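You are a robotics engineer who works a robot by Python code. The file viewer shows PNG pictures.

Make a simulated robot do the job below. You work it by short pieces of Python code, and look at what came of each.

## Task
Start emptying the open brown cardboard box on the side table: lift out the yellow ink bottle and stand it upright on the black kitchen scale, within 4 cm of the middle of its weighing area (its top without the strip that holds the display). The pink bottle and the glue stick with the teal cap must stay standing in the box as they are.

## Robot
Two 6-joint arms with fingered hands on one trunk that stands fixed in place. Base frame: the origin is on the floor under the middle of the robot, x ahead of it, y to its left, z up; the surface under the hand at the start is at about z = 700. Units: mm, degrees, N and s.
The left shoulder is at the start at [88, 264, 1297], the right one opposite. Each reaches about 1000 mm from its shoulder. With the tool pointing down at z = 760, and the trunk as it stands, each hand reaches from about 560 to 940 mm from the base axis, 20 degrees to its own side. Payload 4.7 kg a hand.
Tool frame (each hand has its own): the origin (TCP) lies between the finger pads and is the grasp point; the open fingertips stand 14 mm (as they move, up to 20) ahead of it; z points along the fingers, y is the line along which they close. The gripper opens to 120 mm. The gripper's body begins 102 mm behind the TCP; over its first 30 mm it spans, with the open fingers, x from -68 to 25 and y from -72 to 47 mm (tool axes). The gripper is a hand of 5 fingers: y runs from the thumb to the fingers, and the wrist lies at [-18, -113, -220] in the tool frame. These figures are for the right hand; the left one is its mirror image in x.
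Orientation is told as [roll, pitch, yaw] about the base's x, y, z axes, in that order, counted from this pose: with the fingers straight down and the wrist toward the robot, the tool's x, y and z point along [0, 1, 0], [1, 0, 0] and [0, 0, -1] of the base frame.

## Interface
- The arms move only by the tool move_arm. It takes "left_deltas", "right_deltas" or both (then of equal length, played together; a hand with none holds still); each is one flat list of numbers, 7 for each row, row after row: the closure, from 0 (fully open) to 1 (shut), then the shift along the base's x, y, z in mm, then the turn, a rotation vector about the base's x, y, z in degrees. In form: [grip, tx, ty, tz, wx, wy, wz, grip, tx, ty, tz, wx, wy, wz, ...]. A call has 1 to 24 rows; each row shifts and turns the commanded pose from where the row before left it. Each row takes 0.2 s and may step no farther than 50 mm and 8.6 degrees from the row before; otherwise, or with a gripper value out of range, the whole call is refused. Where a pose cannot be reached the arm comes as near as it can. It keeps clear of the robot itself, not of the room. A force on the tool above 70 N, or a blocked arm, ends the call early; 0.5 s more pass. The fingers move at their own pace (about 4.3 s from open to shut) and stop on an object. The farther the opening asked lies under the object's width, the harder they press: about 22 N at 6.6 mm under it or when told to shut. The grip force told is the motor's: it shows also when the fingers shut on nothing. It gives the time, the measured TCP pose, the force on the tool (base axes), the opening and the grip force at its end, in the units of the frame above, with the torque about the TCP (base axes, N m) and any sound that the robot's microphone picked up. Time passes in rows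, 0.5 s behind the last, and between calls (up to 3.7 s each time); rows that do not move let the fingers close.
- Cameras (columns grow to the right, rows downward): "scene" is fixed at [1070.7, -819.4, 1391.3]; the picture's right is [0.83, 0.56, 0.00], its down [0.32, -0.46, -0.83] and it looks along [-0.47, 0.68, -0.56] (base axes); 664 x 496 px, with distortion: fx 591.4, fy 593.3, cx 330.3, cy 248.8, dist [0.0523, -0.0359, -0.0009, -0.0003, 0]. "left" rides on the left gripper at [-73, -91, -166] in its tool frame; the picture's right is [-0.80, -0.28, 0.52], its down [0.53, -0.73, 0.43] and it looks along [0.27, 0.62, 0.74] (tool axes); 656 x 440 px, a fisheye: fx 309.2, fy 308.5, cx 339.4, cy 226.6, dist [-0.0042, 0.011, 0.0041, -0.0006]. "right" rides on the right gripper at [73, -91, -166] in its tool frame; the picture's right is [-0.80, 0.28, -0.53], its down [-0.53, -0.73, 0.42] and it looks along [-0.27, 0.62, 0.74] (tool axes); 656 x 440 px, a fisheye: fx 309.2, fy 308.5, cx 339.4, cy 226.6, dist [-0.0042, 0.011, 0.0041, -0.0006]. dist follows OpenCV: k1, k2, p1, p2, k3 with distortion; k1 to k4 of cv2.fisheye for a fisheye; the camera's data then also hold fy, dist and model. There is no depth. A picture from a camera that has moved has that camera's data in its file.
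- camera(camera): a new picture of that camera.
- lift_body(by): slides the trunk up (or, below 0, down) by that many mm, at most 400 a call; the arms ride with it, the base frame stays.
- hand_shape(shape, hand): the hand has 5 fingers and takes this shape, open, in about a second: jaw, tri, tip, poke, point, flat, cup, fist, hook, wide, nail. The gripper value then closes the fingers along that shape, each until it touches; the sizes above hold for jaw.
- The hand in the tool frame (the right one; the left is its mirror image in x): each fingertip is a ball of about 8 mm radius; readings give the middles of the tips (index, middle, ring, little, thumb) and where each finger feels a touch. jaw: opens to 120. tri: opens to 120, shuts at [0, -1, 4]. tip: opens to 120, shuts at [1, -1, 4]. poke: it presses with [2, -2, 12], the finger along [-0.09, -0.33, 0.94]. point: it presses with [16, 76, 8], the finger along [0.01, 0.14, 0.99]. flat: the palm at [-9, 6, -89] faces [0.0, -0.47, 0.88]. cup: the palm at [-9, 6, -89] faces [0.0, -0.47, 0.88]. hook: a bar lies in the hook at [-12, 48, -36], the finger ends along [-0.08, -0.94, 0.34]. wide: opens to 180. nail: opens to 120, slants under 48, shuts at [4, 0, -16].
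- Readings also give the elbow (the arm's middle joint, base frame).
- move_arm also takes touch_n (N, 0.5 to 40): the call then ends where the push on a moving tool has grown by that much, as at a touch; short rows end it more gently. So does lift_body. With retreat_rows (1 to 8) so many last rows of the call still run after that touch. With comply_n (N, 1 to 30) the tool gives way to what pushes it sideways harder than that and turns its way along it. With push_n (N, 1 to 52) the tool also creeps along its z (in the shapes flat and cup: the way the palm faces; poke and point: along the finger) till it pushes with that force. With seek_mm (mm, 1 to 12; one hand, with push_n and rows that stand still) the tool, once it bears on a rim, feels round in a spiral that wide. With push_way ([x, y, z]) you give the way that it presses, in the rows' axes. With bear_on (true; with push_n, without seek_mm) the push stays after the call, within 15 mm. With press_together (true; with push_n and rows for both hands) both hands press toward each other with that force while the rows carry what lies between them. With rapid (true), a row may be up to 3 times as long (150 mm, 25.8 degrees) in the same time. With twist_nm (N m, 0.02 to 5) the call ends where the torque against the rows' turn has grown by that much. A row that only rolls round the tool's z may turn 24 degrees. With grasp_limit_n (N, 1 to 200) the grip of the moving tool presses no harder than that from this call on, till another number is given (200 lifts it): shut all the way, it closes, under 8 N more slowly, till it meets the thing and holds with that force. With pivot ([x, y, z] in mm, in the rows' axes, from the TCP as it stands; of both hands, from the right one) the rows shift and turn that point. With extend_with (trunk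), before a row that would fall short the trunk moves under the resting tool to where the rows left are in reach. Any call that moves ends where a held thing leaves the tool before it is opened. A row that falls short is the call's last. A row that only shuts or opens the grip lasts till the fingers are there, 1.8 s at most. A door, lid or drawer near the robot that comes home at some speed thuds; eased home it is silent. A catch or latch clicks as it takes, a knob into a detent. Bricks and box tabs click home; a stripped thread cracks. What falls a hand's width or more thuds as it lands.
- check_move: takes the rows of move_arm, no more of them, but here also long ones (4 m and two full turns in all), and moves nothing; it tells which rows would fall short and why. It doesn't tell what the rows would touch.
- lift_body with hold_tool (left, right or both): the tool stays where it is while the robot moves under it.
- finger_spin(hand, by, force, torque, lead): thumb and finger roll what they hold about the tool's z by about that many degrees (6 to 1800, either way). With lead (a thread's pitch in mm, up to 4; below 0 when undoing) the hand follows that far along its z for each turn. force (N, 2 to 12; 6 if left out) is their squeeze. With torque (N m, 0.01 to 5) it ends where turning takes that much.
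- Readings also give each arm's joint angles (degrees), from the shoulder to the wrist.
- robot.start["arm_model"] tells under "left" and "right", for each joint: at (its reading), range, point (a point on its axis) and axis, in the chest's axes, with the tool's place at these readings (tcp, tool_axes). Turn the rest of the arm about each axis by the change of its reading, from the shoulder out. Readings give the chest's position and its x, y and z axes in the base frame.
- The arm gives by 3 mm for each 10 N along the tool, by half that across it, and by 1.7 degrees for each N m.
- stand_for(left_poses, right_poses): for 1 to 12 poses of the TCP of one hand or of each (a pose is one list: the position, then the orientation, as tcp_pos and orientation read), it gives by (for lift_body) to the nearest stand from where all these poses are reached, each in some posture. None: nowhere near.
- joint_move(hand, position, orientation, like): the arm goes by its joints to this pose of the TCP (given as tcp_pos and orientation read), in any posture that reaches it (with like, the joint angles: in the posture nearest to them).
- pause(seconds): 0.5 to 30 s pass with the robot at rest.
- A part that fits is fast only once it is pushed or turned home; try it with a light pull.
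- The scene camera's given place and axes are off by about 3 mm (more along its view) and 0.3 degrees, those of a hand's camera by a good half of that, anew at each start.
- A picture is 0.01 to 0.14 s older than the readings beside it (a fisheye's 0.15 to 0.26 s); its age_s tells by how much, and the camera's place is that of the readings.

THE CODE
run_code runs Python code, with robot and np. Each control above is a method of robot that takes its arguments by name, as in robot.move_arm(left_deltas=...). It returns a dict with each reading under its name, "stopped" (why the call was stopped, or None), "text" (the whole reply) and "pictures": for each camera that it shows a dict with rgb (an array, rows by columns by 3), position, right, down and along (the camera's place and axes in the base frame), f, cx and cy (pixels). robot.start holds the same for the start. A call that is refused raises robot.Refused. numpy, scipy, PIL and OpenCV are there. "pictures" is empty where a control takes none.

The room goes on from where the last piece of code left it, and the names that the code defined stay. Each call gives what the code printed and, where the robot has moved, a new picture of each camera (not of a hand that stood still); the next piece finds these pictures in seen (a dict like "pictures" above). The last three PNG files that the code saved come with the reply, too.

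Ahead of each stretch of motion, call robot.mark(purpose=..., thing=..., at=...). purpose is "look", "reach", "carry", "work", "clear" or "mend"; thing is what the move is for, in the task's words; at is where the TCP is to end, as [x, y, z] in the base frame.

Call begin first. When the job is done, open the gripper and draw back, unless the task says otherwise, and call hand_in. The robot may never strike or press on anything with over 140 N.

Request:
begin()

```text
The code runs in /workdir/runs/start0.
time: 0.0
left_tcp_pos: [708.7, 42.4, 1105.5]
left_orientation: [0.2, 0.1, 0.1]
left_wrist_force: [0.7, -0.1, 0.5]
left_wrist_torque: [-0.01, -0.01, 0.03]
left_width: 119.4
left_finger_force: 0.0
left_shape: jaw
left_fingertips: [[-7.2, 68.0, 4.5], [13.2, 68.2, 5.7], [33.3, 69.4, -0.3], [50.1, 67.3, -21.9], [0.1, -68.6, 3.9]]
left_joint angles: [55.3, -9.7, 0.0, 99.5, -13.4, -115.6, 12.4]
left_elbow: [421.8, 136.3, 1058.0]
right_tcp_pos: [477.6, -523.2, 977.0]
right_orientation: [0.1, 0.1, 0.0]
right_wrist_force: [0.7, -0.1, 0.0]
right_wrist_torque: [-0.01, 0.02, -0.02]
right_width: 119.8
right_finger_force: 0.1
right_shape: jaw
right_fingertips: [[7.5, 67.2, 4.4], [-13.1, 67.8, 5.8], [-32.5, 68.2, -0.1], [-50.6, 66.7, -22.1], [0.0, -69.1, 2.6]]
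right_joint angles: [-8.6, 80.4, 0.0, 125.9, 55.0, -58.5, 39.4]
right_elbow: [70.1, -687.4, 1213.4]
trunk travel left (down, up): [-764.0, 176.0]
chest position: [4.4, -3.1, 1287.2]
chest axes: [[1.0, 0.0004, -0.0036], [-0.0004, 1.0, 0.0025], [0.0036, -0.0025, 1.0]]
at 0 s; pictures: scene, right, left
```

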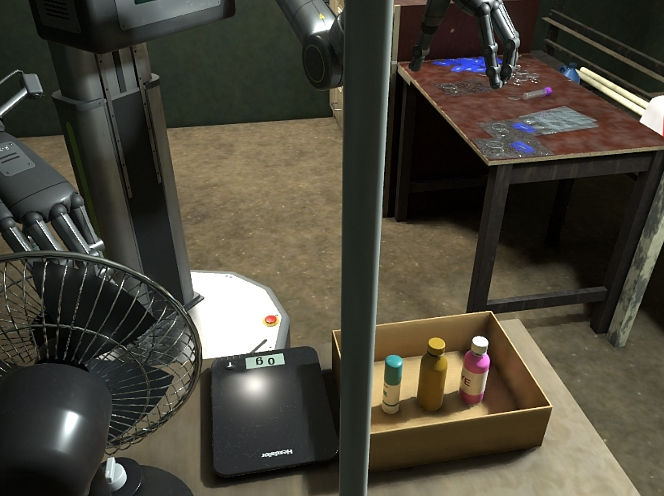

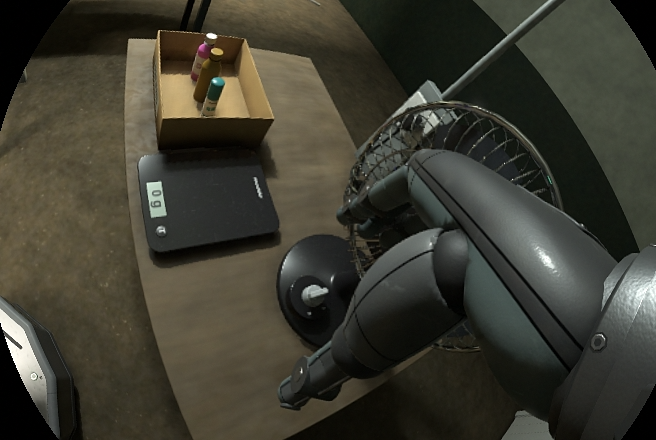

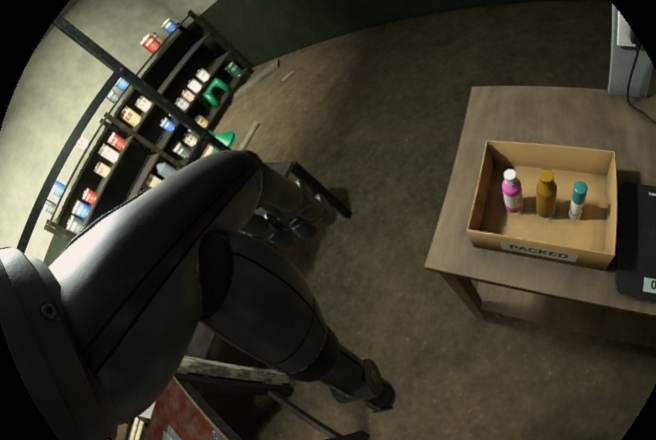

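```python
import cv2, numpy as np
from PIL import Image
S=robot.start
print(S.keys())
P=S['pictures']
for k,p in P.items():
    print(k,{a:(b if a!='rgb' else b.shape) for a,b in p.items()})
print(S['arm_model'])
def crop(p,x0,y0,x1,y1,s,name):
    im=Image.fromarray(np.asarray(p['rgb']).astype(np.uint8)).crop((x0,y0,x1,y1)).resize(((x1-x0)*s,(y1-y0)*s),Image.BICUBIC)
    im.save(name)
crop(P['scene'],320,290,570,490,5,'a.png')
crop(P['left'],450,120,656,320,5,'b.png')
crop(P['right'],120,20,300,270,5,'c.png')
```

```text
dict_keys(['stopped', 'text', 'time', 'left_tcp_pos', 'left_orientation', 'left_wrist_force', 'left_wrist_torque', 'left_width', 'left_finger_force', 'left_shape', 'left_fingertips', 'left_joint angles', 'left_elbow', 'right_tcp_pos', 'right_orientation', 'right_wrist_force', 'right_wrist_torque', 'right_width', 'right_finger_force', 'right_shape', 'right_fingertips', 'right_joint angles', 'right_elbow', 'trunk travel left (down, up)', 'chest position', 'chest axes', 'pictures', 'arm_model'])
scene {'position': array([1070.7, -819.4, 1391.3]), 'right': array([0.8251, 0.565 , 0.    ]), 'down': array([ 0.3161, -0.4615, -0.8289]), 'along': array([-0.4683,  0.6839, -0.5594]), 'f': 591.4, 'cx': 330.3, 'cy': 248.8, 'fy': 593.3, 'dist': array([ 0.0523, -0.0359, -0.0009, -0.0003,  0.    ]), 'model': 'radial', 'age_s': 0.034, 'rgb': (496, 664, 3)}
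right {'position': array([ 387.1, -450.7, 1143.1]), 'right': array([ 0.2802, -0.8049,  0.5231]), 'down': array([-0.7336, -0.5311, -0.424 ]), 'along': array([ 0.619 , -0.2649, -0.7392]), 'f': 309.2, 'cx': 339.4, 'cy': 226.6, 'fy': 308.5, 'dist': array([-0.0042,  0.011 ,  0.0041, -0.0006]), 'model': 'fisheye', 'age_s': 0.196, 'rgb': (440, 656, 3)}
left {'position': array([ 616.4,  -29.4, 1271.2]), 'right': array([-0.2782, -0.8041, -0.5253]), 'down': array([-0.7335,  0.531 , -0.4243]), 'along': array([ 0.6201,  0.2673, -0.7375]), 'f': 309.2, 'cx': 339.4, 'cy': 226.6, 'fy': 308.5, 'dist': array([-0.0042,  0.011 ,  0.0041, -0.0006]), 'model': 'fisheye', 'age_s': 0.251, 'rgb': (440, 656, 3)}
{'left': {'at': [55.26, -9.71, 0.0, 99.53, -13.45, -115.64, 12.45], 'range': [[-66.0, 170.0], [-23.0, 147.0], [0.0, 0.0], [2.0, 144.0], [-164.0, 164.0], [-115.0, 115.0], [-172.0, 172.0]], 'point': [[65.4, 194.5, 0.1], [83.7, 267.3, 9.1], [177.9, 230.9, -69.7], [415.9, 138.4, -228.3], [488.1, 108.1, -152.0], [585.1, 65.9, 42.8], [618.5, 65.7, -0.9]], 'axis': [[0.001, -0.9561, -0.2931], [0.567, -0.2409, 0.7877], [0.0, 0.0, 0.0], [-0.3718, -0.9282, -0.0162], [-0.4375, 0.1906, -0.8788], [-0.1712, -0.9771, -0.1266], [-0.6066, 0.0033, 0.795]], 'slides': [False, False, False, False, False, False, False], 'tcp': [699.8, 47.1, -176.8], 'tool_axes': [[-0.0001, 1.0, -0.0042], [1.0, 0.0002, 0.006], [0.006, -0.0042, -1.0]]}, 'right': {'at': [-8.59, 80.36, 0.0, 125.9, 54.99, -58.48, 39.39], 'range': [[-66.0, 170.0], [-23.0, 147.0], [0.0, 0.0], [2.0, 144.0], [-164.0, 164.0], [-115.0, 115.0], [-172.0, 172.0]], 'point': [[65.4, -188.0, 1.0], [62.1, -263.5, 1.5], [53.5, -389.6, -19.1], [65.6, -685.4, -71.5], [170.3, -655.6, -80.3], [356.7, -535.5, -84.4], [390.0, -535.7, -128.2]], 'axis': [[-0.0011, -0.9546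, 0.2979], [-0.9893, 0.0445, 0.139], [0.0, 0.0, 0.0], [0.1298, -0.1679, 0.9772], [0.8405, 0.5414, -0.0186], [0.5053, -0.7711, 0.3874], [0.606, -0.0026, -0.7954]], 'slides': [False, False, False, False, False, False, False], 'tcp': [471.3, -518.4, -304.2], 'tool_axes': [[-0.0007, 1.0, -0.0037], [1.0, 0.0007, 0.0053], [0.0053, -0.0037, -1.0]]}}
at 0 s; pictures: a.png, b.png, c.png
```

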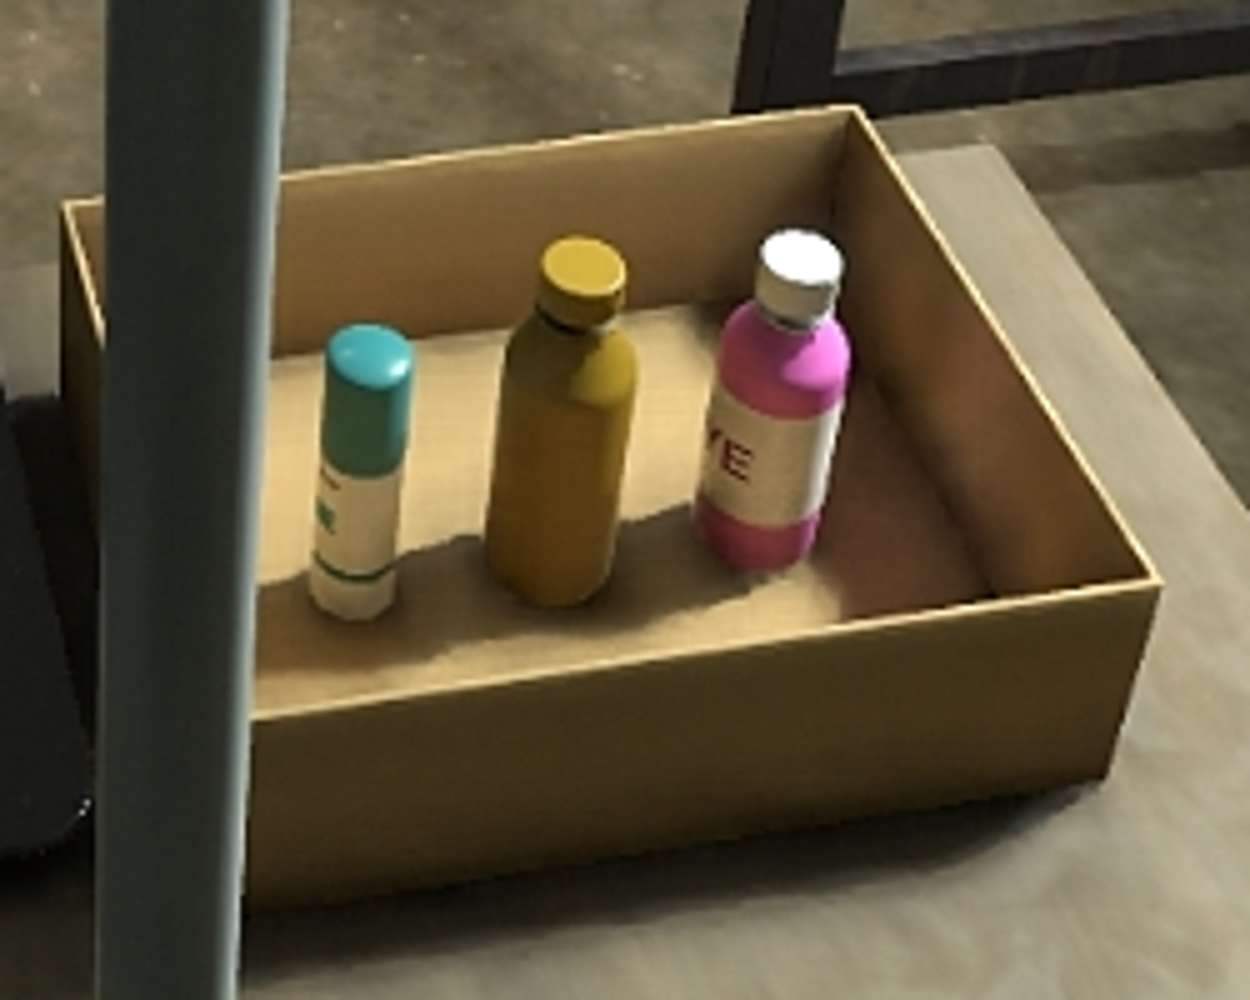

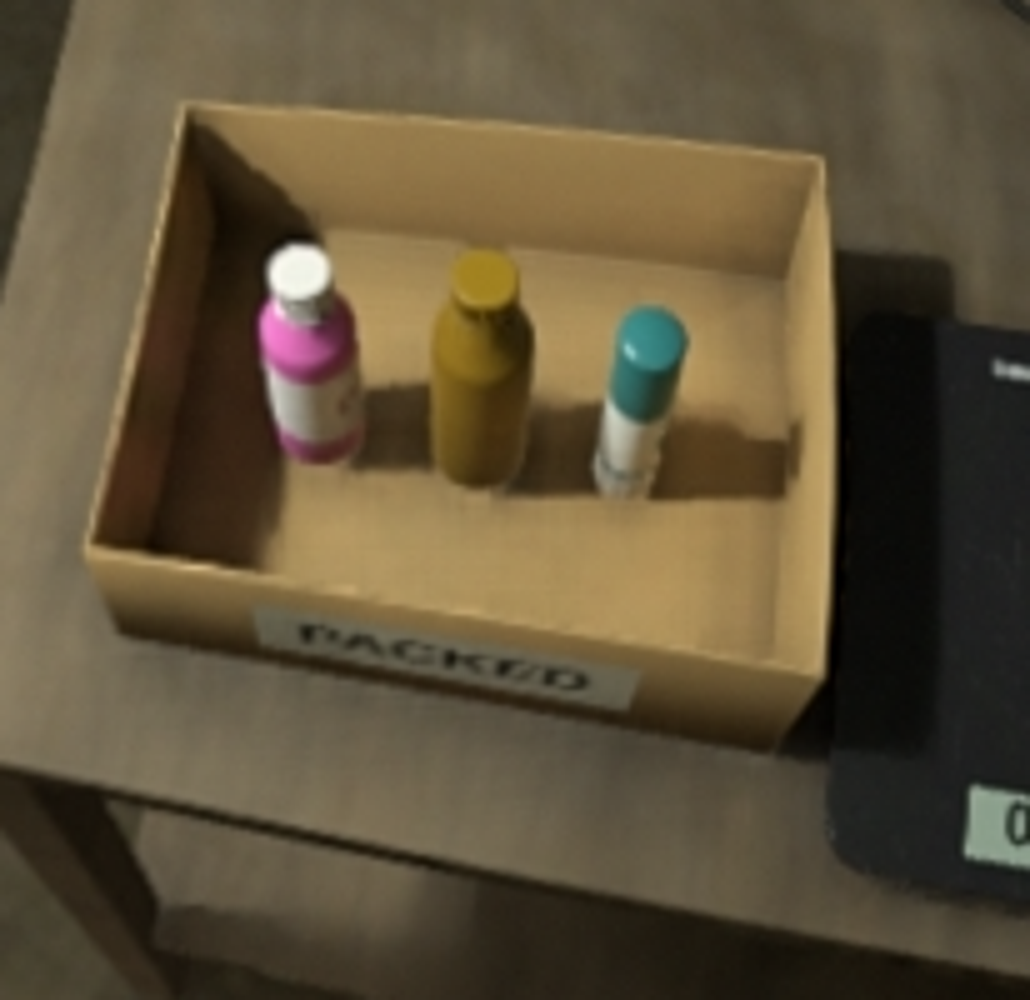

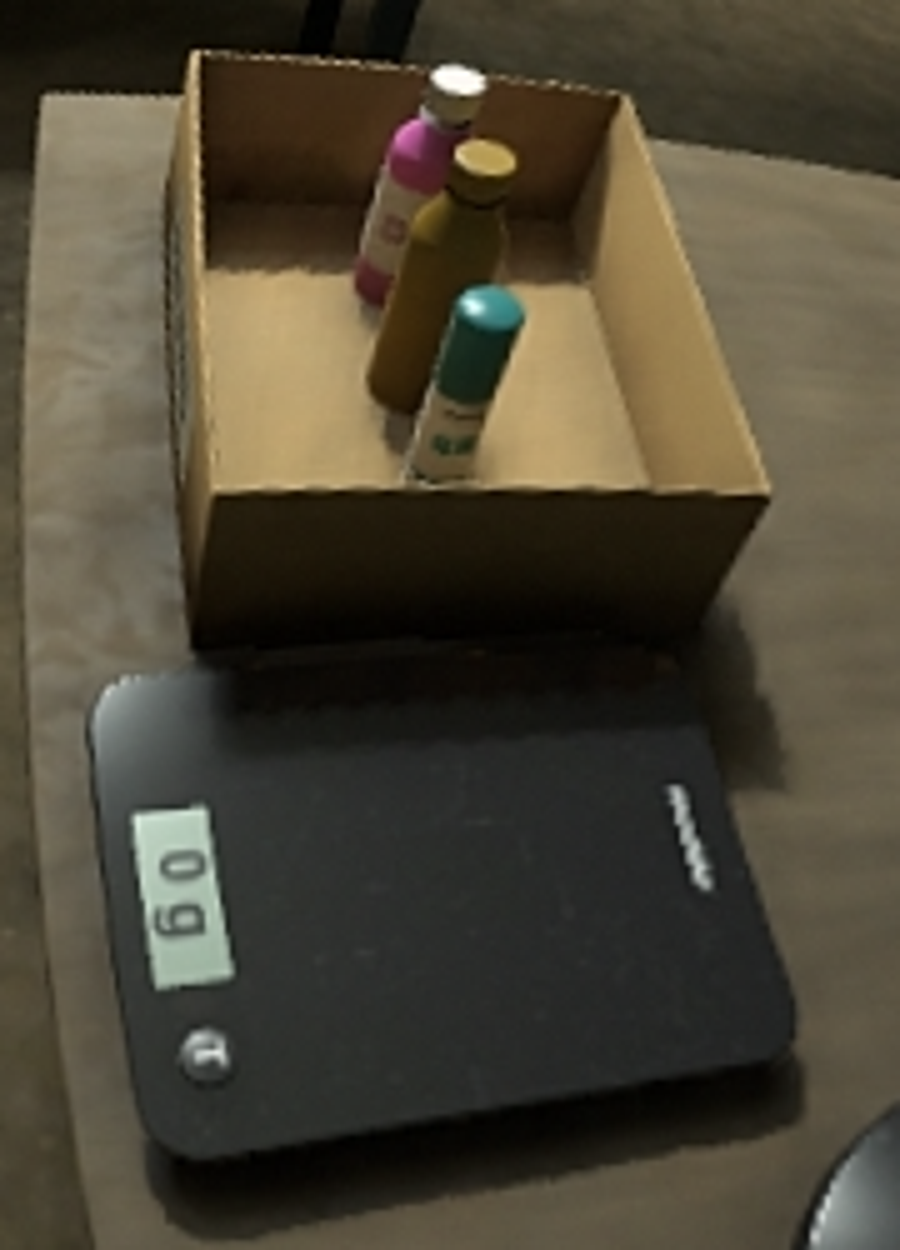

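```python
def ray(p,u,v):
    K=np.array([[p['f'],0,p['cx']],[0,p['fy'],p['cy']],[0,0,1.]])
    pt=np.array([[[u,v]]],float)
    if p['model']=='fisheye': q=cv2.fisheye.undistortPoints(pt,K,np.array(p['dist'],float))
    else: q=cv2.undistortPoints(pt,K,np.array(p['dist'],float))
    x,y=q[0,0]
    d=x*np.array(p['right'])+y*np.array(p['down'])+np.array(p['along'])
    return np.array(p['position'],float),d/np.linalg.norm(d)
def proj(p,X):
    X=np.atleast_2d(np.array(X,float))
    R=np.array([p['right'],p['down'],p['along']]); c=(X-p['position'])@R.T
    K=np.array([[p['f'],0,p['cx']],[0,p['fy'],p['cy']],[0,0,1.]])
    if p['model']=='fisheye':
        r=np.hypot(c[:,0],c[:,1]); th=np.arctan2(r,c[:,2]); k=p['dist']
        td=th*(1+k[0]*th**2+k[1]*th**4+k[2]*th**6+k[3]*th**8)
        return np.c_[p['f']*td*c[:,0]/r+p['cx'],p['fy']*td*c[:,1]/r+p['cy']]
    q,_=cv2.projectPoints(c,np.zeros(3),np.zeros(3),K,np.array(p['dist'],float))
    return q[:,0]
def tri(rays):
    A=np.zeros((3,3));b=np.zeros(3)
    for o,d in rays:
        M=np.eye(3)-np.outer(d,d);A+=M;b+=M@o
    X=np.linalg.solve(A,b)
    return X,[float(np.linalg.norm(np.cross(X-o,d))) for o,d in rays]
def onz(r,z):
    o,d=r;return o+d*(z-o[2])/d[2]
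A=lambda u,v:ray(P['scene'],320+u/5-.5,290+v/5-.5)
B=lambda u,v:ray(P['left'],450+u/5-.5,120+v/5-.5)
C=lambda u,v:ray(P['right'],120+u/5-.5,20+v/5-.5)
np.set_printoptions(precision=1,suppress=True)
pts={'ycap':[A(584,264),B(486,277),C(485,158)],
'pcap':[A(801,255),B(299,269),C(459,81)],
'gcap':[A(371,350),B(652,336),C(490,304)],
'rim near-left':[A(856,107),B(88,548),C(194,52)],
'rim far-left':[A(1158,581),B(184,104),C(623,94)],
'rim far-right':[B(823,158),C(769,495)],
'rim near-right':[A(66,207),B(824,676),C(215,492)],
'table corner':[A(992,146),C(42,95),ray(P['left'],425,266)],
}
for k,r in pts.items():
    X,e=tri(r);print(k,X,np.array(e))
crop(P['scene'],190,330,360,490,6,'a.png')
crop(P['left'],560,0,656,320,4,'b.png')
crop(P['scene'],0,0,664,496,2,'c.png')
```

```text
ycap [ 844.7 -230.   820.1] [1.6 2.3 2.3]
pcap [ 891.5 -183.8  812.6] [0.8 2.  2.2]
gcap [ 802. -272.  798.] [1.7 2.3 2.2]
rim near-left [866.9 -68.3 776.3] [1.6 2.1 2.5]
rim far-left [1006.7 -208.1  777.1] [1.  2.8 3.3]
rim far-right [ 821.1 -391.8  778.7] [2.3 2.3]
rim near-right [ 682.7 -251.4  775.9] [3.2 3.2 1.8]
table corner [887.7  38.7 694.4] [1.7 3.  2.4]
at 0 s; pictures: a.png, b.png, c.png
```

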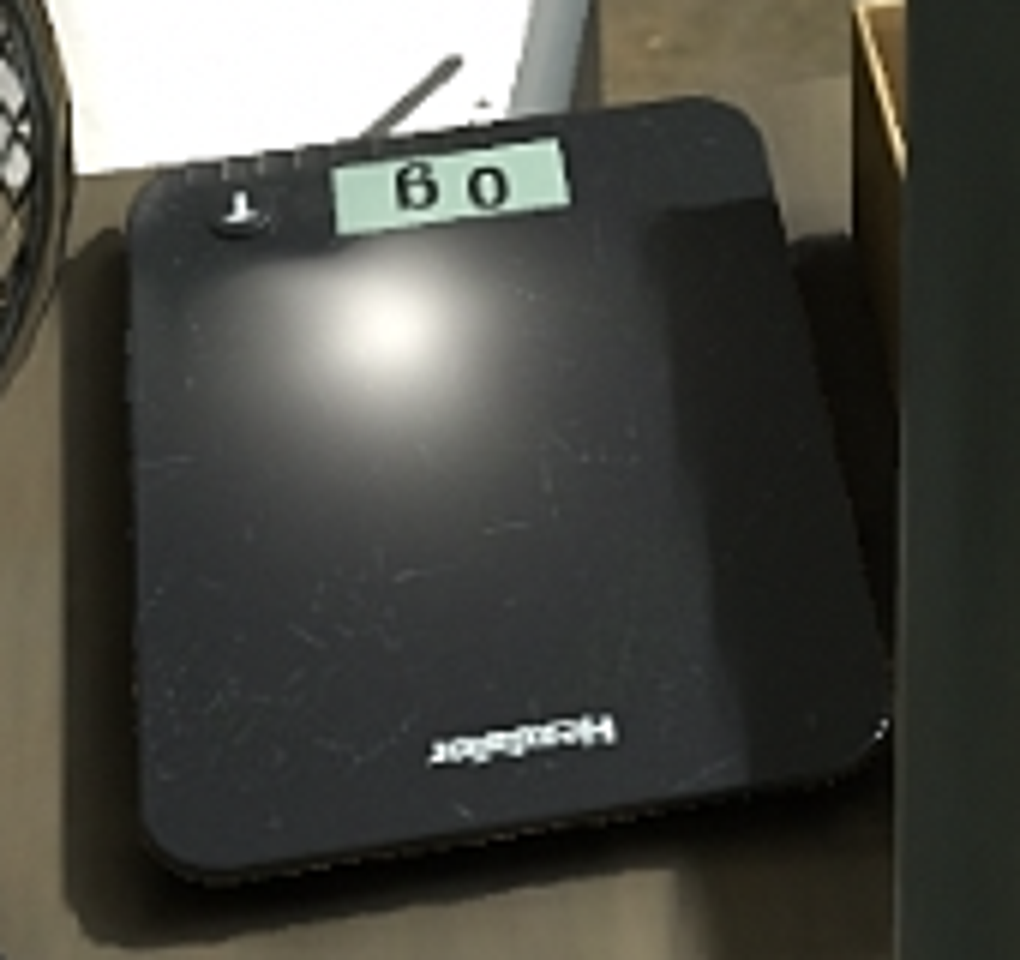

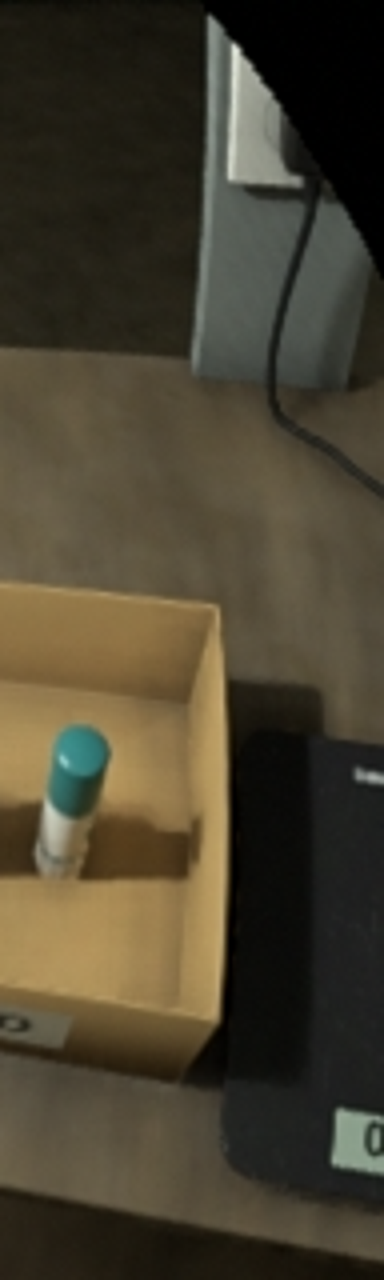

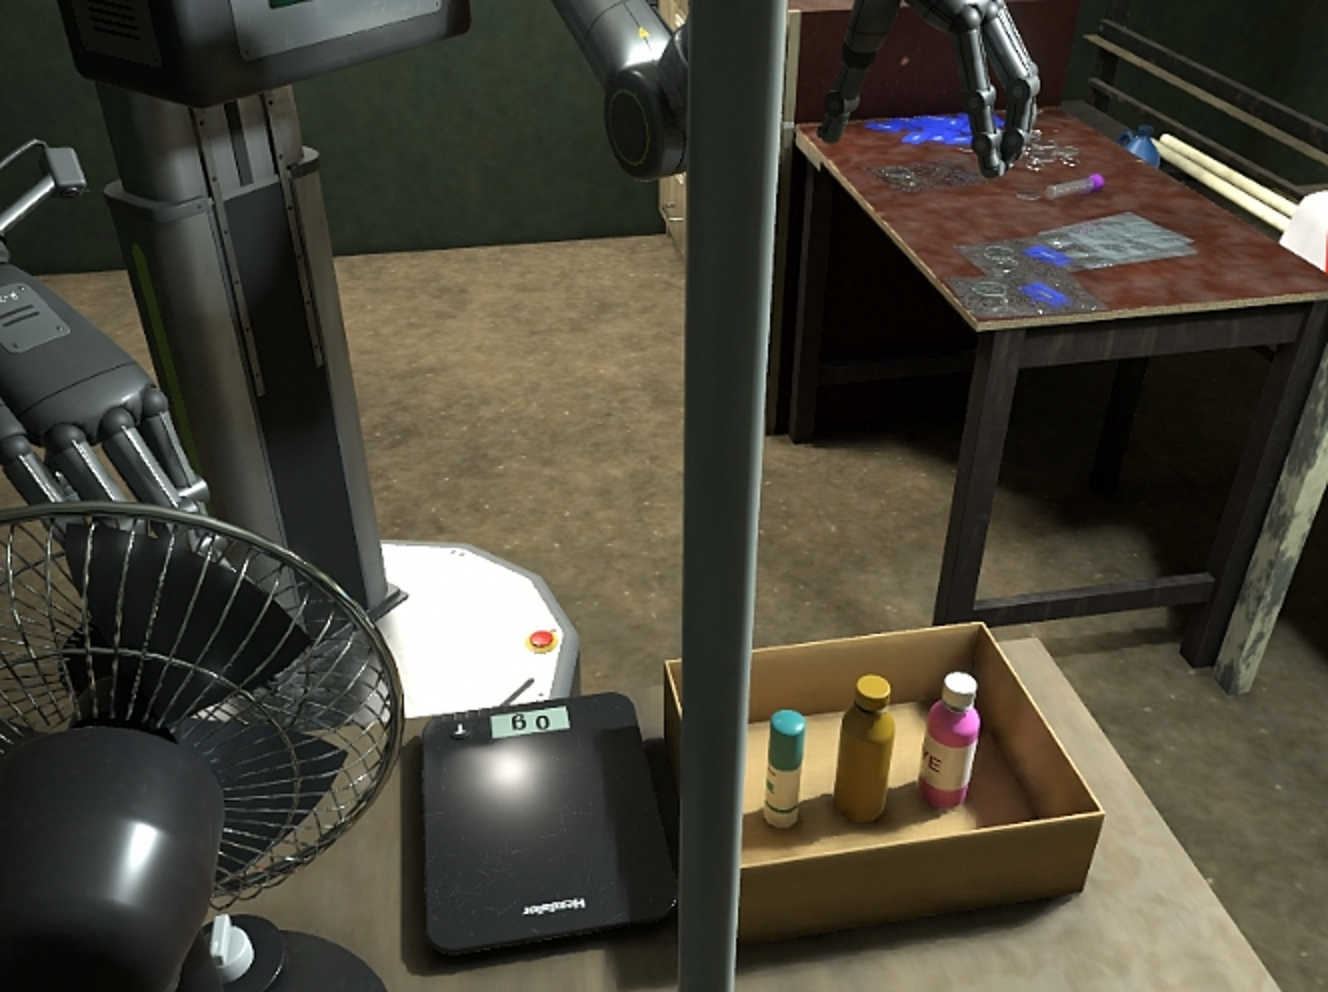

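```python
D=lambda u,v:ray(P['scene'],190+u/6-.5,330+v/6-.5)
pts2={'disp1':[D(558,139),C(132,812),B(968,856)],'disp2':[D(571,204),C(205,804),B(972,786)],'disp3':[D(339,235),C(234,979)],'disp4':[D(332,168),C(157,989)],
'btn':[D(240,208),C(207,1053)],'logo':[D(522,740),C(690,838)]}
for k,r in pts2.items():
    X,e=tri(r);print(k,X,np.array(e))
for z in (718,722):
  print(z)
  for n,uv in dict(nl=(742,88),nr=(125,175),fr=(143,880),fl=(902,755)).items(): print(n,onz(D(*uv),z))
  for n,uv in dict(nl=(82,680),nr=(152,1165),fr=(812,1045),fl=(680,650)).items(): print('  R',n,onz(C(*uv),z))
def circ(c,r,z,n=60):
    a=np.linspace(0,2*np.pi,n);return np.c_[c[0]+r*np.cos(a),c[1]+r*np.sin(a),np.full(n,z)]
def overlay(p,box,s,curves,name):
    x0,y0,x1,y1=box
    im=np.array(Image.fromarray(np.asarray(p['rgb']).astype(np.uint8)).crop(box).resize(((x1-x0)*s,(y1-y0)*s),Image.BICUBIC))
    for c in curves:
        q=(proj(p,c)-[x0,y0]+.5)*s
        if len(q)==1: cv2.circle(im,tuple(q[0].astype(int).tolist()),3,(255,0,0),-1)
        else: cv2.polylines(im,[q.astype(np.int32)],False,(0,255,0),1)
    Image.fromarray(im).save(name)
Y=np.array([844.7,-230.])
cur=[circ(Y,13,820),circ(Y,13,806),circ(Y,20.5,783),circ(Y,20.5,702)]
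overlay(P['scene'],(400,325,470,425),10,cur,'a.png')
overlay(P['left'],(520,160,575,230),12,cur,'b.png')
crop(P['right'],260,0,656,380,3,'c.png')
```

```text
disp1 [ 607.5 -284.7  716. ] [3.  1.8 3. ]
disp2 [ 625.1 -301.5  715.4] [2.9 2.  2.9]
disp3 [ 582.2 -342.3  711.3] [0.8 0.8]
disp4 [ 564.8 -325.2  712.1] [0.7 0.7]
btn [ 556.  -350.7  714. ] [0.1 0.1]
logo [ 720.6 -437.4  712.5] [0.4 0.4]
718
nl [ 641.5 -242.4  718. ]
nr [ 525.6 -361.5  718. ]
fr [ 678.2 -513.4  718. ]
fl [ 795.9 -395.4  718. ]
  R nl [ 633.8 -238.2  718. ]
  R nr [ 516.8 -357.7  718. ]
  R fr [ 671.3 -509.8  718. ]
  R fl [ 787.4 -394.2  718. ]
722
nl [ 644.1 -245.8  722. ]
nr [ 528.9 -364.2  722. ]
fr [ 680.5 -515.3  722. ]
fl [ 797.5 -397.9  722. ]
  R nl [ 631.5 -240.2  722. ]
  R nr [ 515.6 -358.6  722. ]
  R fr [ 668.6 -509.2  722. ]
  R fl [ 783.6 -394.7  722. ]
at 0 s; pictures: a.png, b.png, c.png
```

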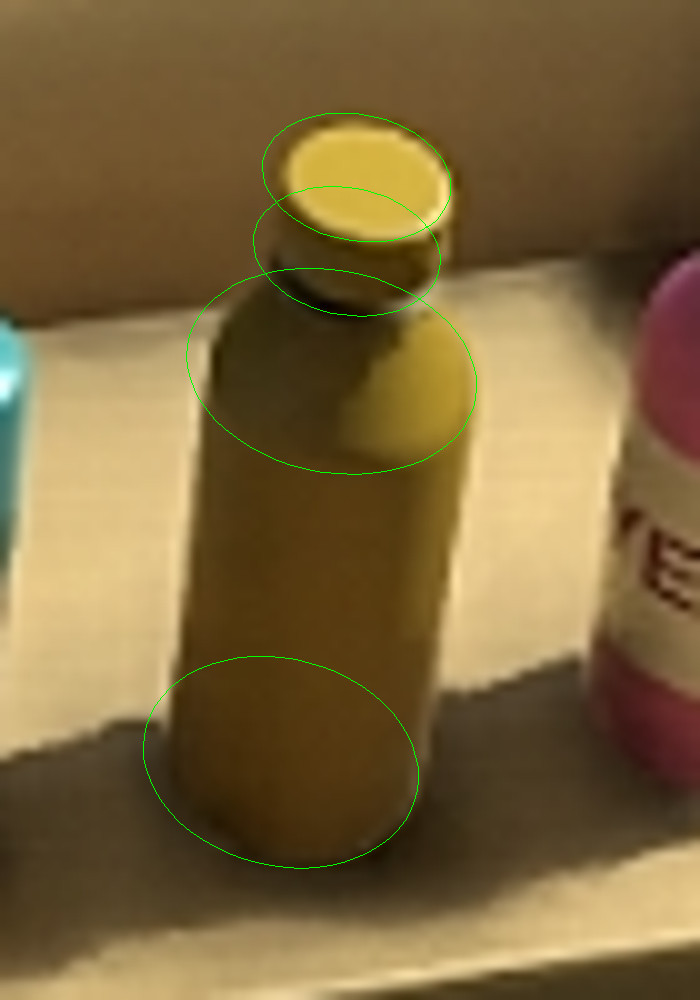

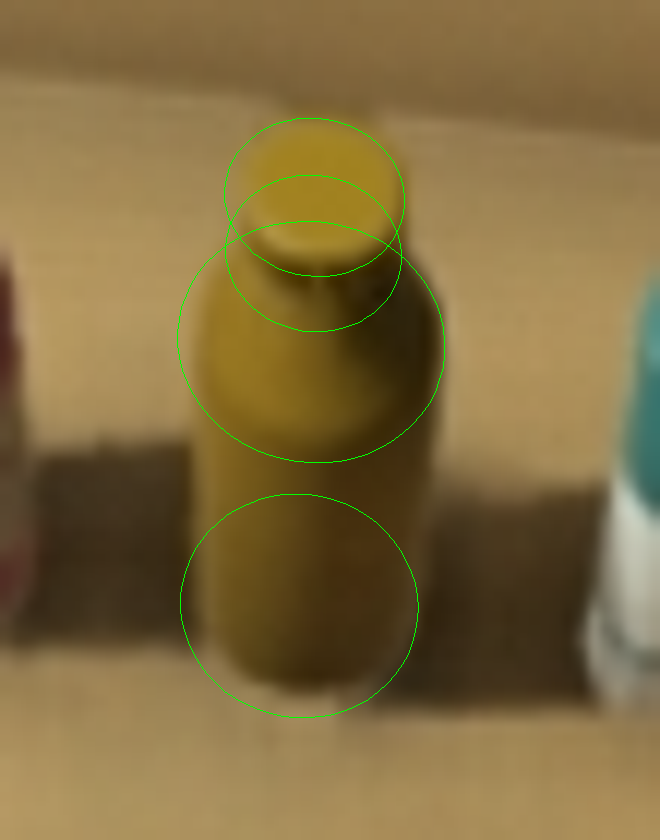

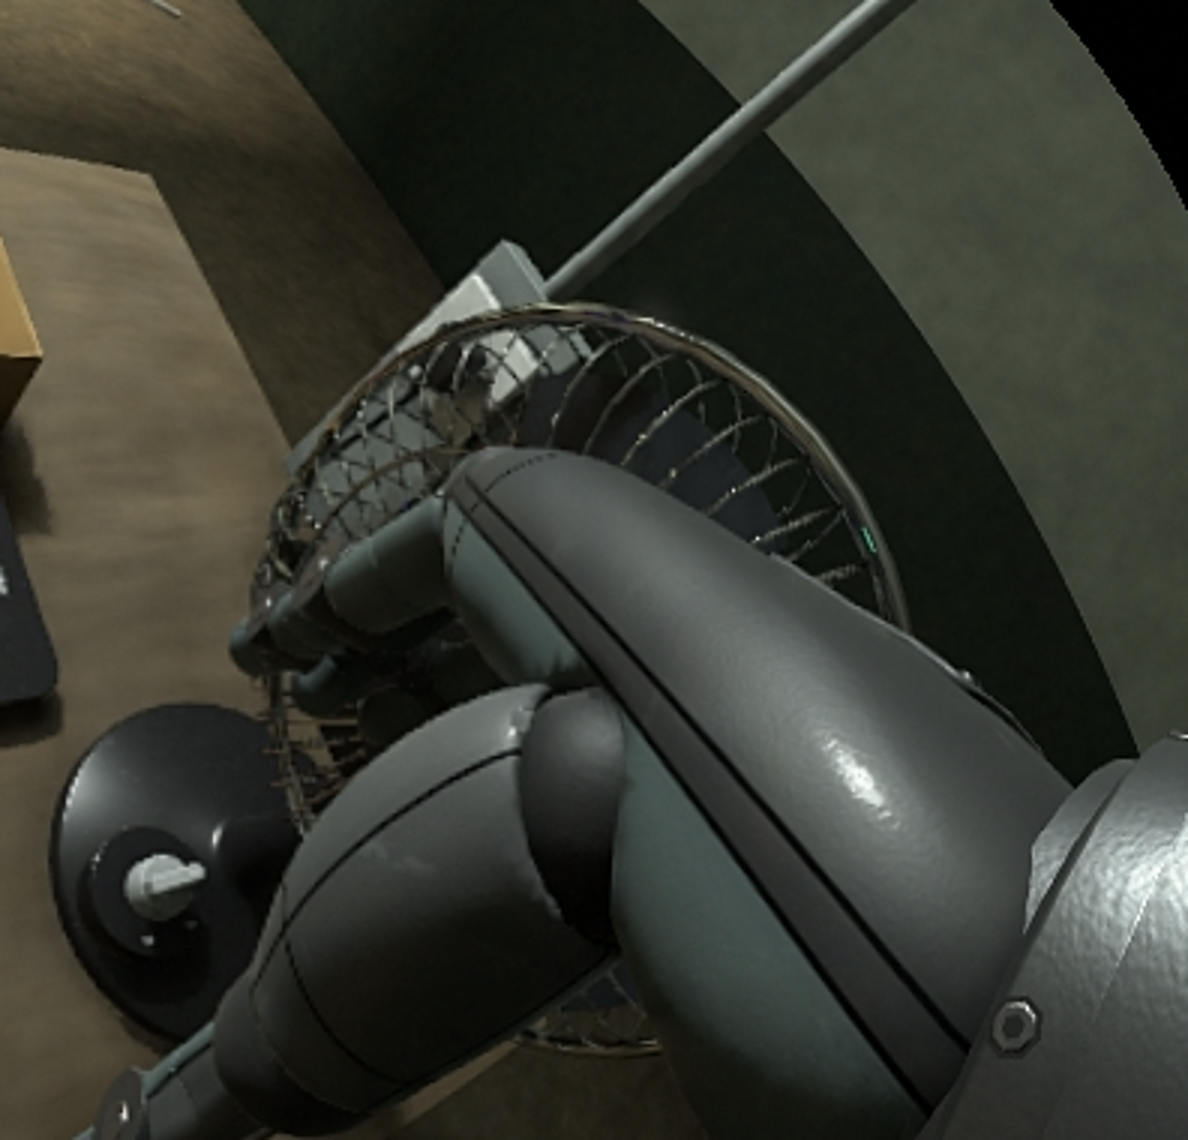

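```python
from scipy.optimize import least_squares
from scipy.spatial.transform import Rotation as Rot
sc=[(0,512),(90,505),(180,520),(270,560),(340,610),(385,665),(399,715),(380,780),(330,840),(270,885)]
rc=[(250,610),(290,490),(380,370),(470,320),(570,307),(660,325),(760,385),(840,470),(885,550),(905,620),(590,1050),(650,1048)]
rays=[ray(P['scene'],u/2,v/2) for u,v in sc]+[ray(P['right'],260+u/3,v/3) for u,v in rc[2:]]
def ringpts(x,n=720):
    c=x[:3];nv=np.array([np.cos(x[3])*np.cos(x[4]),np.sin(x[3])*np.cos(x[4]),np.sin(x[4])])
    e1=np.cross([0,0,1],nv);e1/=np.linalg.norm(e1);e2=np.cross(nv,e1)
    a=np.linspace(0,2*np.pi,n)
    return c+x[5]*(np.outer(np.cos(a),e1)+np.outer(np.sin(a),e2)),nv
def res(x):
    _,nv=ringpts(x,3);r=[]
    for o,d in rays:
        t=(x[:3]-o)@nv/(d@nv);r.append(np.linalg.norm(o+t*d-x[:3])-x[5])
    return r
f=least_squares(res,[650,-630,980,2.4,0,140]);print(f.x,np.degrees(f.x[3:5]),np.array(f.fun))
ring,nv=ringpts(f.x);print(ring.min(0),ring.max(0))
print('knob',tri([ray(P['scene'],115,470),ray(P['right'],315,294)]))
r=robot.check_move(right_deltas=[0.4,90,170,0,0,0,-15, 0.4,277,123,-90,0,0,-30, 0.4,0,0,-117,0,0,0, 0.7,0,0,125,0,0,0, 0.7,-174,-159,0,0,0,0, 0.7,0,0,-110,0,0,0])
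print(r['text'])
```

```text
[ 605.5 -620.8  960.4    2.4   -0.   135.5] [136.1  -0.3] [ 1.8  1.7 -0.5 -4.3 -3.5  0.2  1.8 -0.9 -2.6  1.8  2.7  1.8  1.1  0.7
 -0.5 -0.3  0.1 -0.4  0.1 -0.7]
[ 511.6 -718.5  824.9] [ 699.5 -523.1 1096. ]
knob (array([ 585.1, -591.5,  746.5]), [3.858823836008319, 3.858823836008511])
every row is in reach
right fingertips at the last pose, as now bent (base frame): [[723.0, -432.0, 782.0], [709.0, -446.0, 781.0], [695.0, -461.0, 786.0], [681.0, -472.0, 808.0], [621.0, -340.0, 783.0]]
at 0 s; pictures: scene
```

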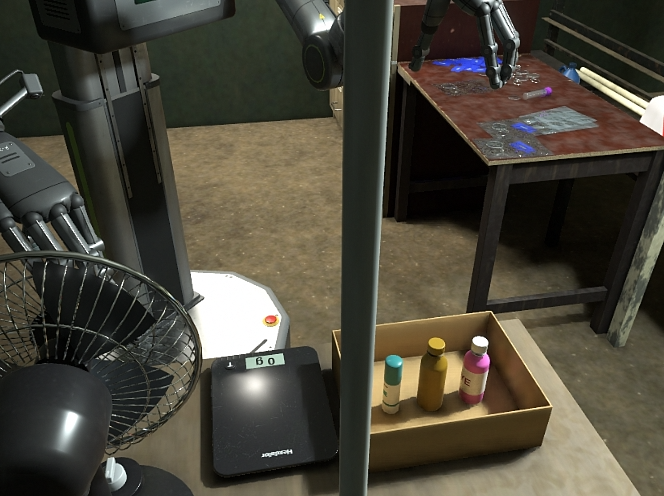

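```python
robot.mark(purpose="reach",thing="yellow ink bottle",at=[846,-229,778])
r=robot.hand_shape(shape='tri',hand='right');print(r['text'])
```

```text
time: 0.9
left_tcp_pos: [707.1, 40.8, 1103.9]
left_orientation: [0.2, 0.1, 0.1]
left_wrist_force: [0.0, 0.6, 0.0]
left_wrist_torque: [-0.01, 0.01, 0.04]
left_width: 119.4
left_finger_force: 0.1
left_shape: jaw
left_fingertips: [[-7.2, 68.0, 4.5], [13.2, 68.2, 5.7], [33.3, 69.4, -0.3], [50.1, 67.3, -21.9], [0.1, -68.6, 3.9]]
left_joint angles: [55.3, -9.8, 0.0, 99.4, -13.6, -115.6, 12.4]
left_elbow: [418.9, 135.4, 1057.1]
right_tcp_pos: [477.6, -523.2, 977.1]
right_orientation: [0.1, 0.2, 0.0]
right_wrist_force: [1.0, 0.4, 0.2]
right_wrist_torque: [0.0, -0.01, 0.0]
right_width: 118.6
right_finger_force: 0.0
right_shape: tri
right_fingertips: [[9.7, 68.3, 3.8], [-10.7, 67.7, 5.8], [-30.1, -8.3, -64.4], [-43.4, -11.3, -66.5], [-0.3, -68.9, 1.9]]
right_joint angles: [-8.4, 80.3, 0.0, 125.8, 55.1, -58.6, 39.2]
right_elbow: [70.8, -686.9, 1215.2]
trunk travel left (down, up): [-764.0, 176.0]
chest position: [4.3, -3.1, 1287.3]
chest axes: [[1.0, -0.0001, -0.0035], [0.0001, 1.0, 0.0026], [0.0035, -0.0026, 1.0]]
at 1 s; pictures: scene
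```

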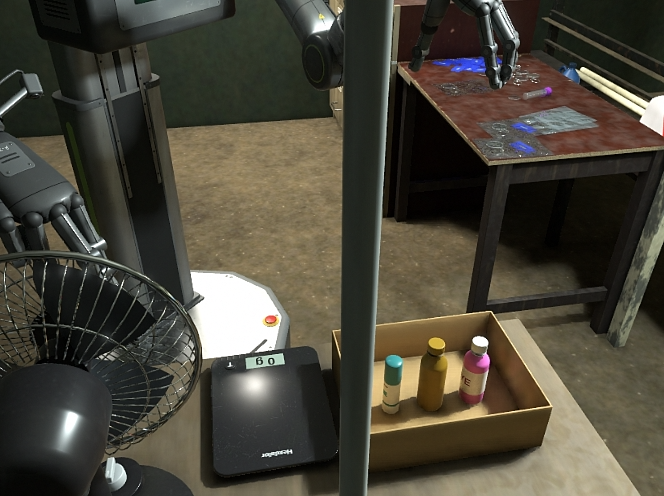

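```python
def bez(ctrl,n,ease=True):
    ctrl=np.array(ctrl,float);t=np.linspace(0,1,400)
    from math import comb
    m=len(ctrl)-1
    pts=sum(comb(m,i)*np.outer(t**i*(1-t)**(m-i),ctrl[i]) for i in range(m+1))
    s=np.r_[0,np.cumsum(np.linalg.norm(np.diff(pts,axis=0),axis=1))];s/=s[-1]
    u=np.linspace(0,1,n+1)
    if ease:u=0.35*u+0.65*(3*u*u-2*u**3)
    return np.array([np.interp(u,s,pts[:,k]) for k in range(3)]).T,u
def rows(path,yaws,grip):
    d=np.diff(path,axis=0);dy=np.diff(yaws);g=np.broadcast_to(grip,len(d))
    return [float(x) for i in range(len(d)) for x in (g[i],*d[i],0,0,dy[i])]
p0=np.array(r['right_tcp_pos'])
path,u=bez([p0,[500,-370,977],[800,-250,960],[845,-230,858]],16)
rw=rows(path,-45*u,0.35)
print(np.array(rw).reshape(-1,7));print(np.linalg.norm(np.diff(path,axis=0),axis=1).max())
c=robot.check_move(right_deltas=rw);print(c['text'])
if 'every row is in reach' in c['text']:
    robot.mark(purpose="reach",thing="yellow ink bottle",at=[845,-230,858])
    r=robot.move_arm(right_deltas=rw);print(r['text'])
```

```text
[[  0.3   3.   14.7  -0.1   0.    0.   -1.3]
 [  0.3   7.1  20.7  -0.3   0.    0.   -1.9]
 [  0.3  12.8  24.6  -0.8   0.    0.   -2.4]
 [  0.3  18.9  26.6  -1.4   0.    0.   -2.9]
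 [  0.3  24.6  27.   -2.3   0.    0.   -3.2]
 [  0.3  29.2  26.4  -3.4   0.    0.   -3.5]
 [  0.3  32.7  25.2  -4.6   0.    0.   -3.6]
 [  0.3  34.8  23.6  -6.    0.    0.   -3.7]
 [  0.3  35.7  21.8  -7.6   0.    0.   -3.7]
 [  0.3  35.4  19.7  -9.2   0.    0.   -3.6]
 [  0.3  33.8  17.4 -11.    0.    0.   -3.5]
 [  0.3  30.9  14.9 -12.9   0.    0.   -3.2]
 [  0.3  26.5  12.1 -14.7   0.    0.   -2.9]
 [  0.3  20.8   9.1 -16.    0.    0.   -2.4]
 [  0.3  13.9   6.  -15.8   0.    0.   -1.9]
 [  0.3   7.2   3.2 -12.8   0.    0.   -1.3]]
42.52318339652777
every row is in reach
right fingertips at the last pose, as now bent (base frame): [[899.0, -270.0, 855.0], [884.0, -285.0, 854.0], [817.0, -245.0, 923.0], [806.0, -252.0, 925.0], [795.0, -181.0, 857.0]]
time: 5.5
left_tcp_pos: [707.6, 42.2, 1105.7]
left_orientation: [0.2, 0.1, 0.1]
left_wrist_force: [0.2, -0.5, 0.4]
left_wrist_torque: [-0.02, 0.02, 0.01]
left_width: 119.4
left_finger_force: 0.1
left_shape: jaw
left_fingertips: [[-7.2, 68.0, 4.5], [13.2, 68.2, 5.7], [33.3, 69.4, -0.3], [50.1, 67.3, -21.9], [0.1, -68.6, 3.9]]
left_joint angles: [55.3, -10.1, 0.0, 99.7, -14.0, -115.9, 12.2]
left_elbow: [417.9, 133.5, 1058.9]
right_tcp_pos: [845.8, -230.2, 858.8]
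right_orientation: [0.1, 0.0, -45.0]
right_wrist_force: [-0.4, 0.1, -0.1]
right_wrist_torque: [0.02, 0.0, 0.01]
right_width: 79.3
right_finger_force: 0.1
right_shape: tri
right_fingertips: [[9.8, 48.1, 4.8], [-9.5, 47.9, 3.6], [-30.4, -9.1, -66.6], [-43.4, -9.9, -74.0], [0.3, -47.6, 4.5]]
right_joint angles: [51.2, 2.7, 0.0, 54.5, -23.0, -82.3, 56.7]
right_elbow: [433.2, -229.5, 1041.4]
right joints allow a turn about the tool's z of: [30.0, -100.0]
trunk travel left (down, up): [-764.0, 176.0]
chest position: [7.0, -2.1, 1287.2]
chest axes: [[1.0, 0.0, -0.0053], [0.0, 1.0, 0.0006], [0.0053, -0.0006, 1.0]]
at 5 s; pictures: scene, right
```

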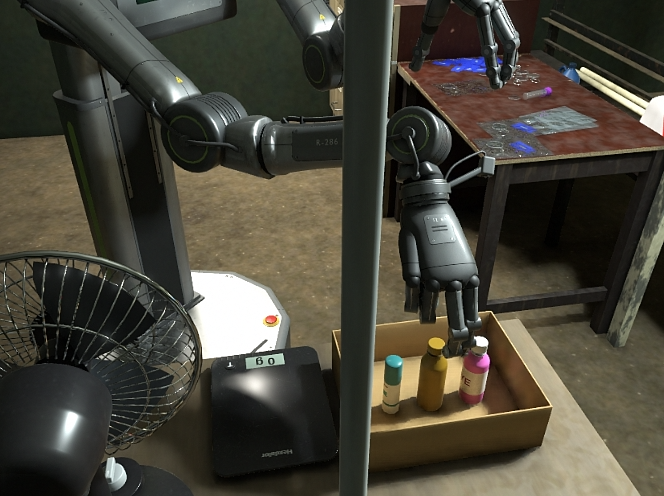

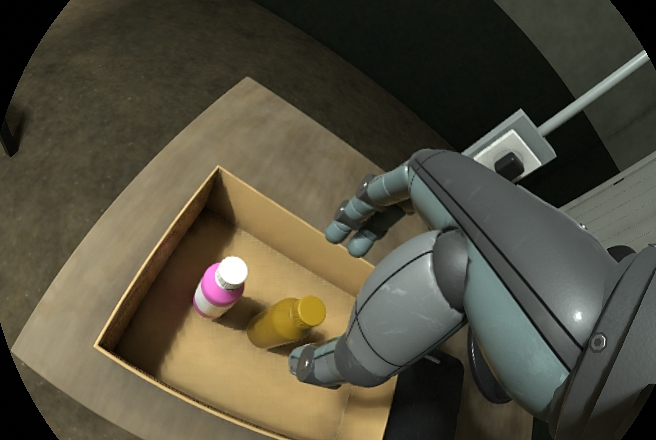

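```python
Q={k:robot.camera(camera=k)['pictures'][k] for k in ('scene','right','left')}
def toolR(o):
    return Rot.from_euler('xyz',o,degrees=True).as_matrix()@np.array([[0,1,0],[1,0,0],[0,0,-1.]]).T
T=np.array(r['right_tcp_pos']);Rt=toolR(r['right_orientation'])
tips=[(T+Rt@np.array(t))[None] for t in r['right_fingertips']]
cur=[circ(Y,12,820),circ(Y,12,807),circ(Y,19,785),circ(Y,19,702)]+tips
overlay(Q['right'],(180,200,400,400),5,cur,'a.png')
overlay(Q['scene'],(370,240,510,430),6,cur,'b.png')
overlay(Q['left'],(460,100,656,300),5,cur,'c.png')
```

```text
at 5 s; pictures: a.png, b.png, c.png
```

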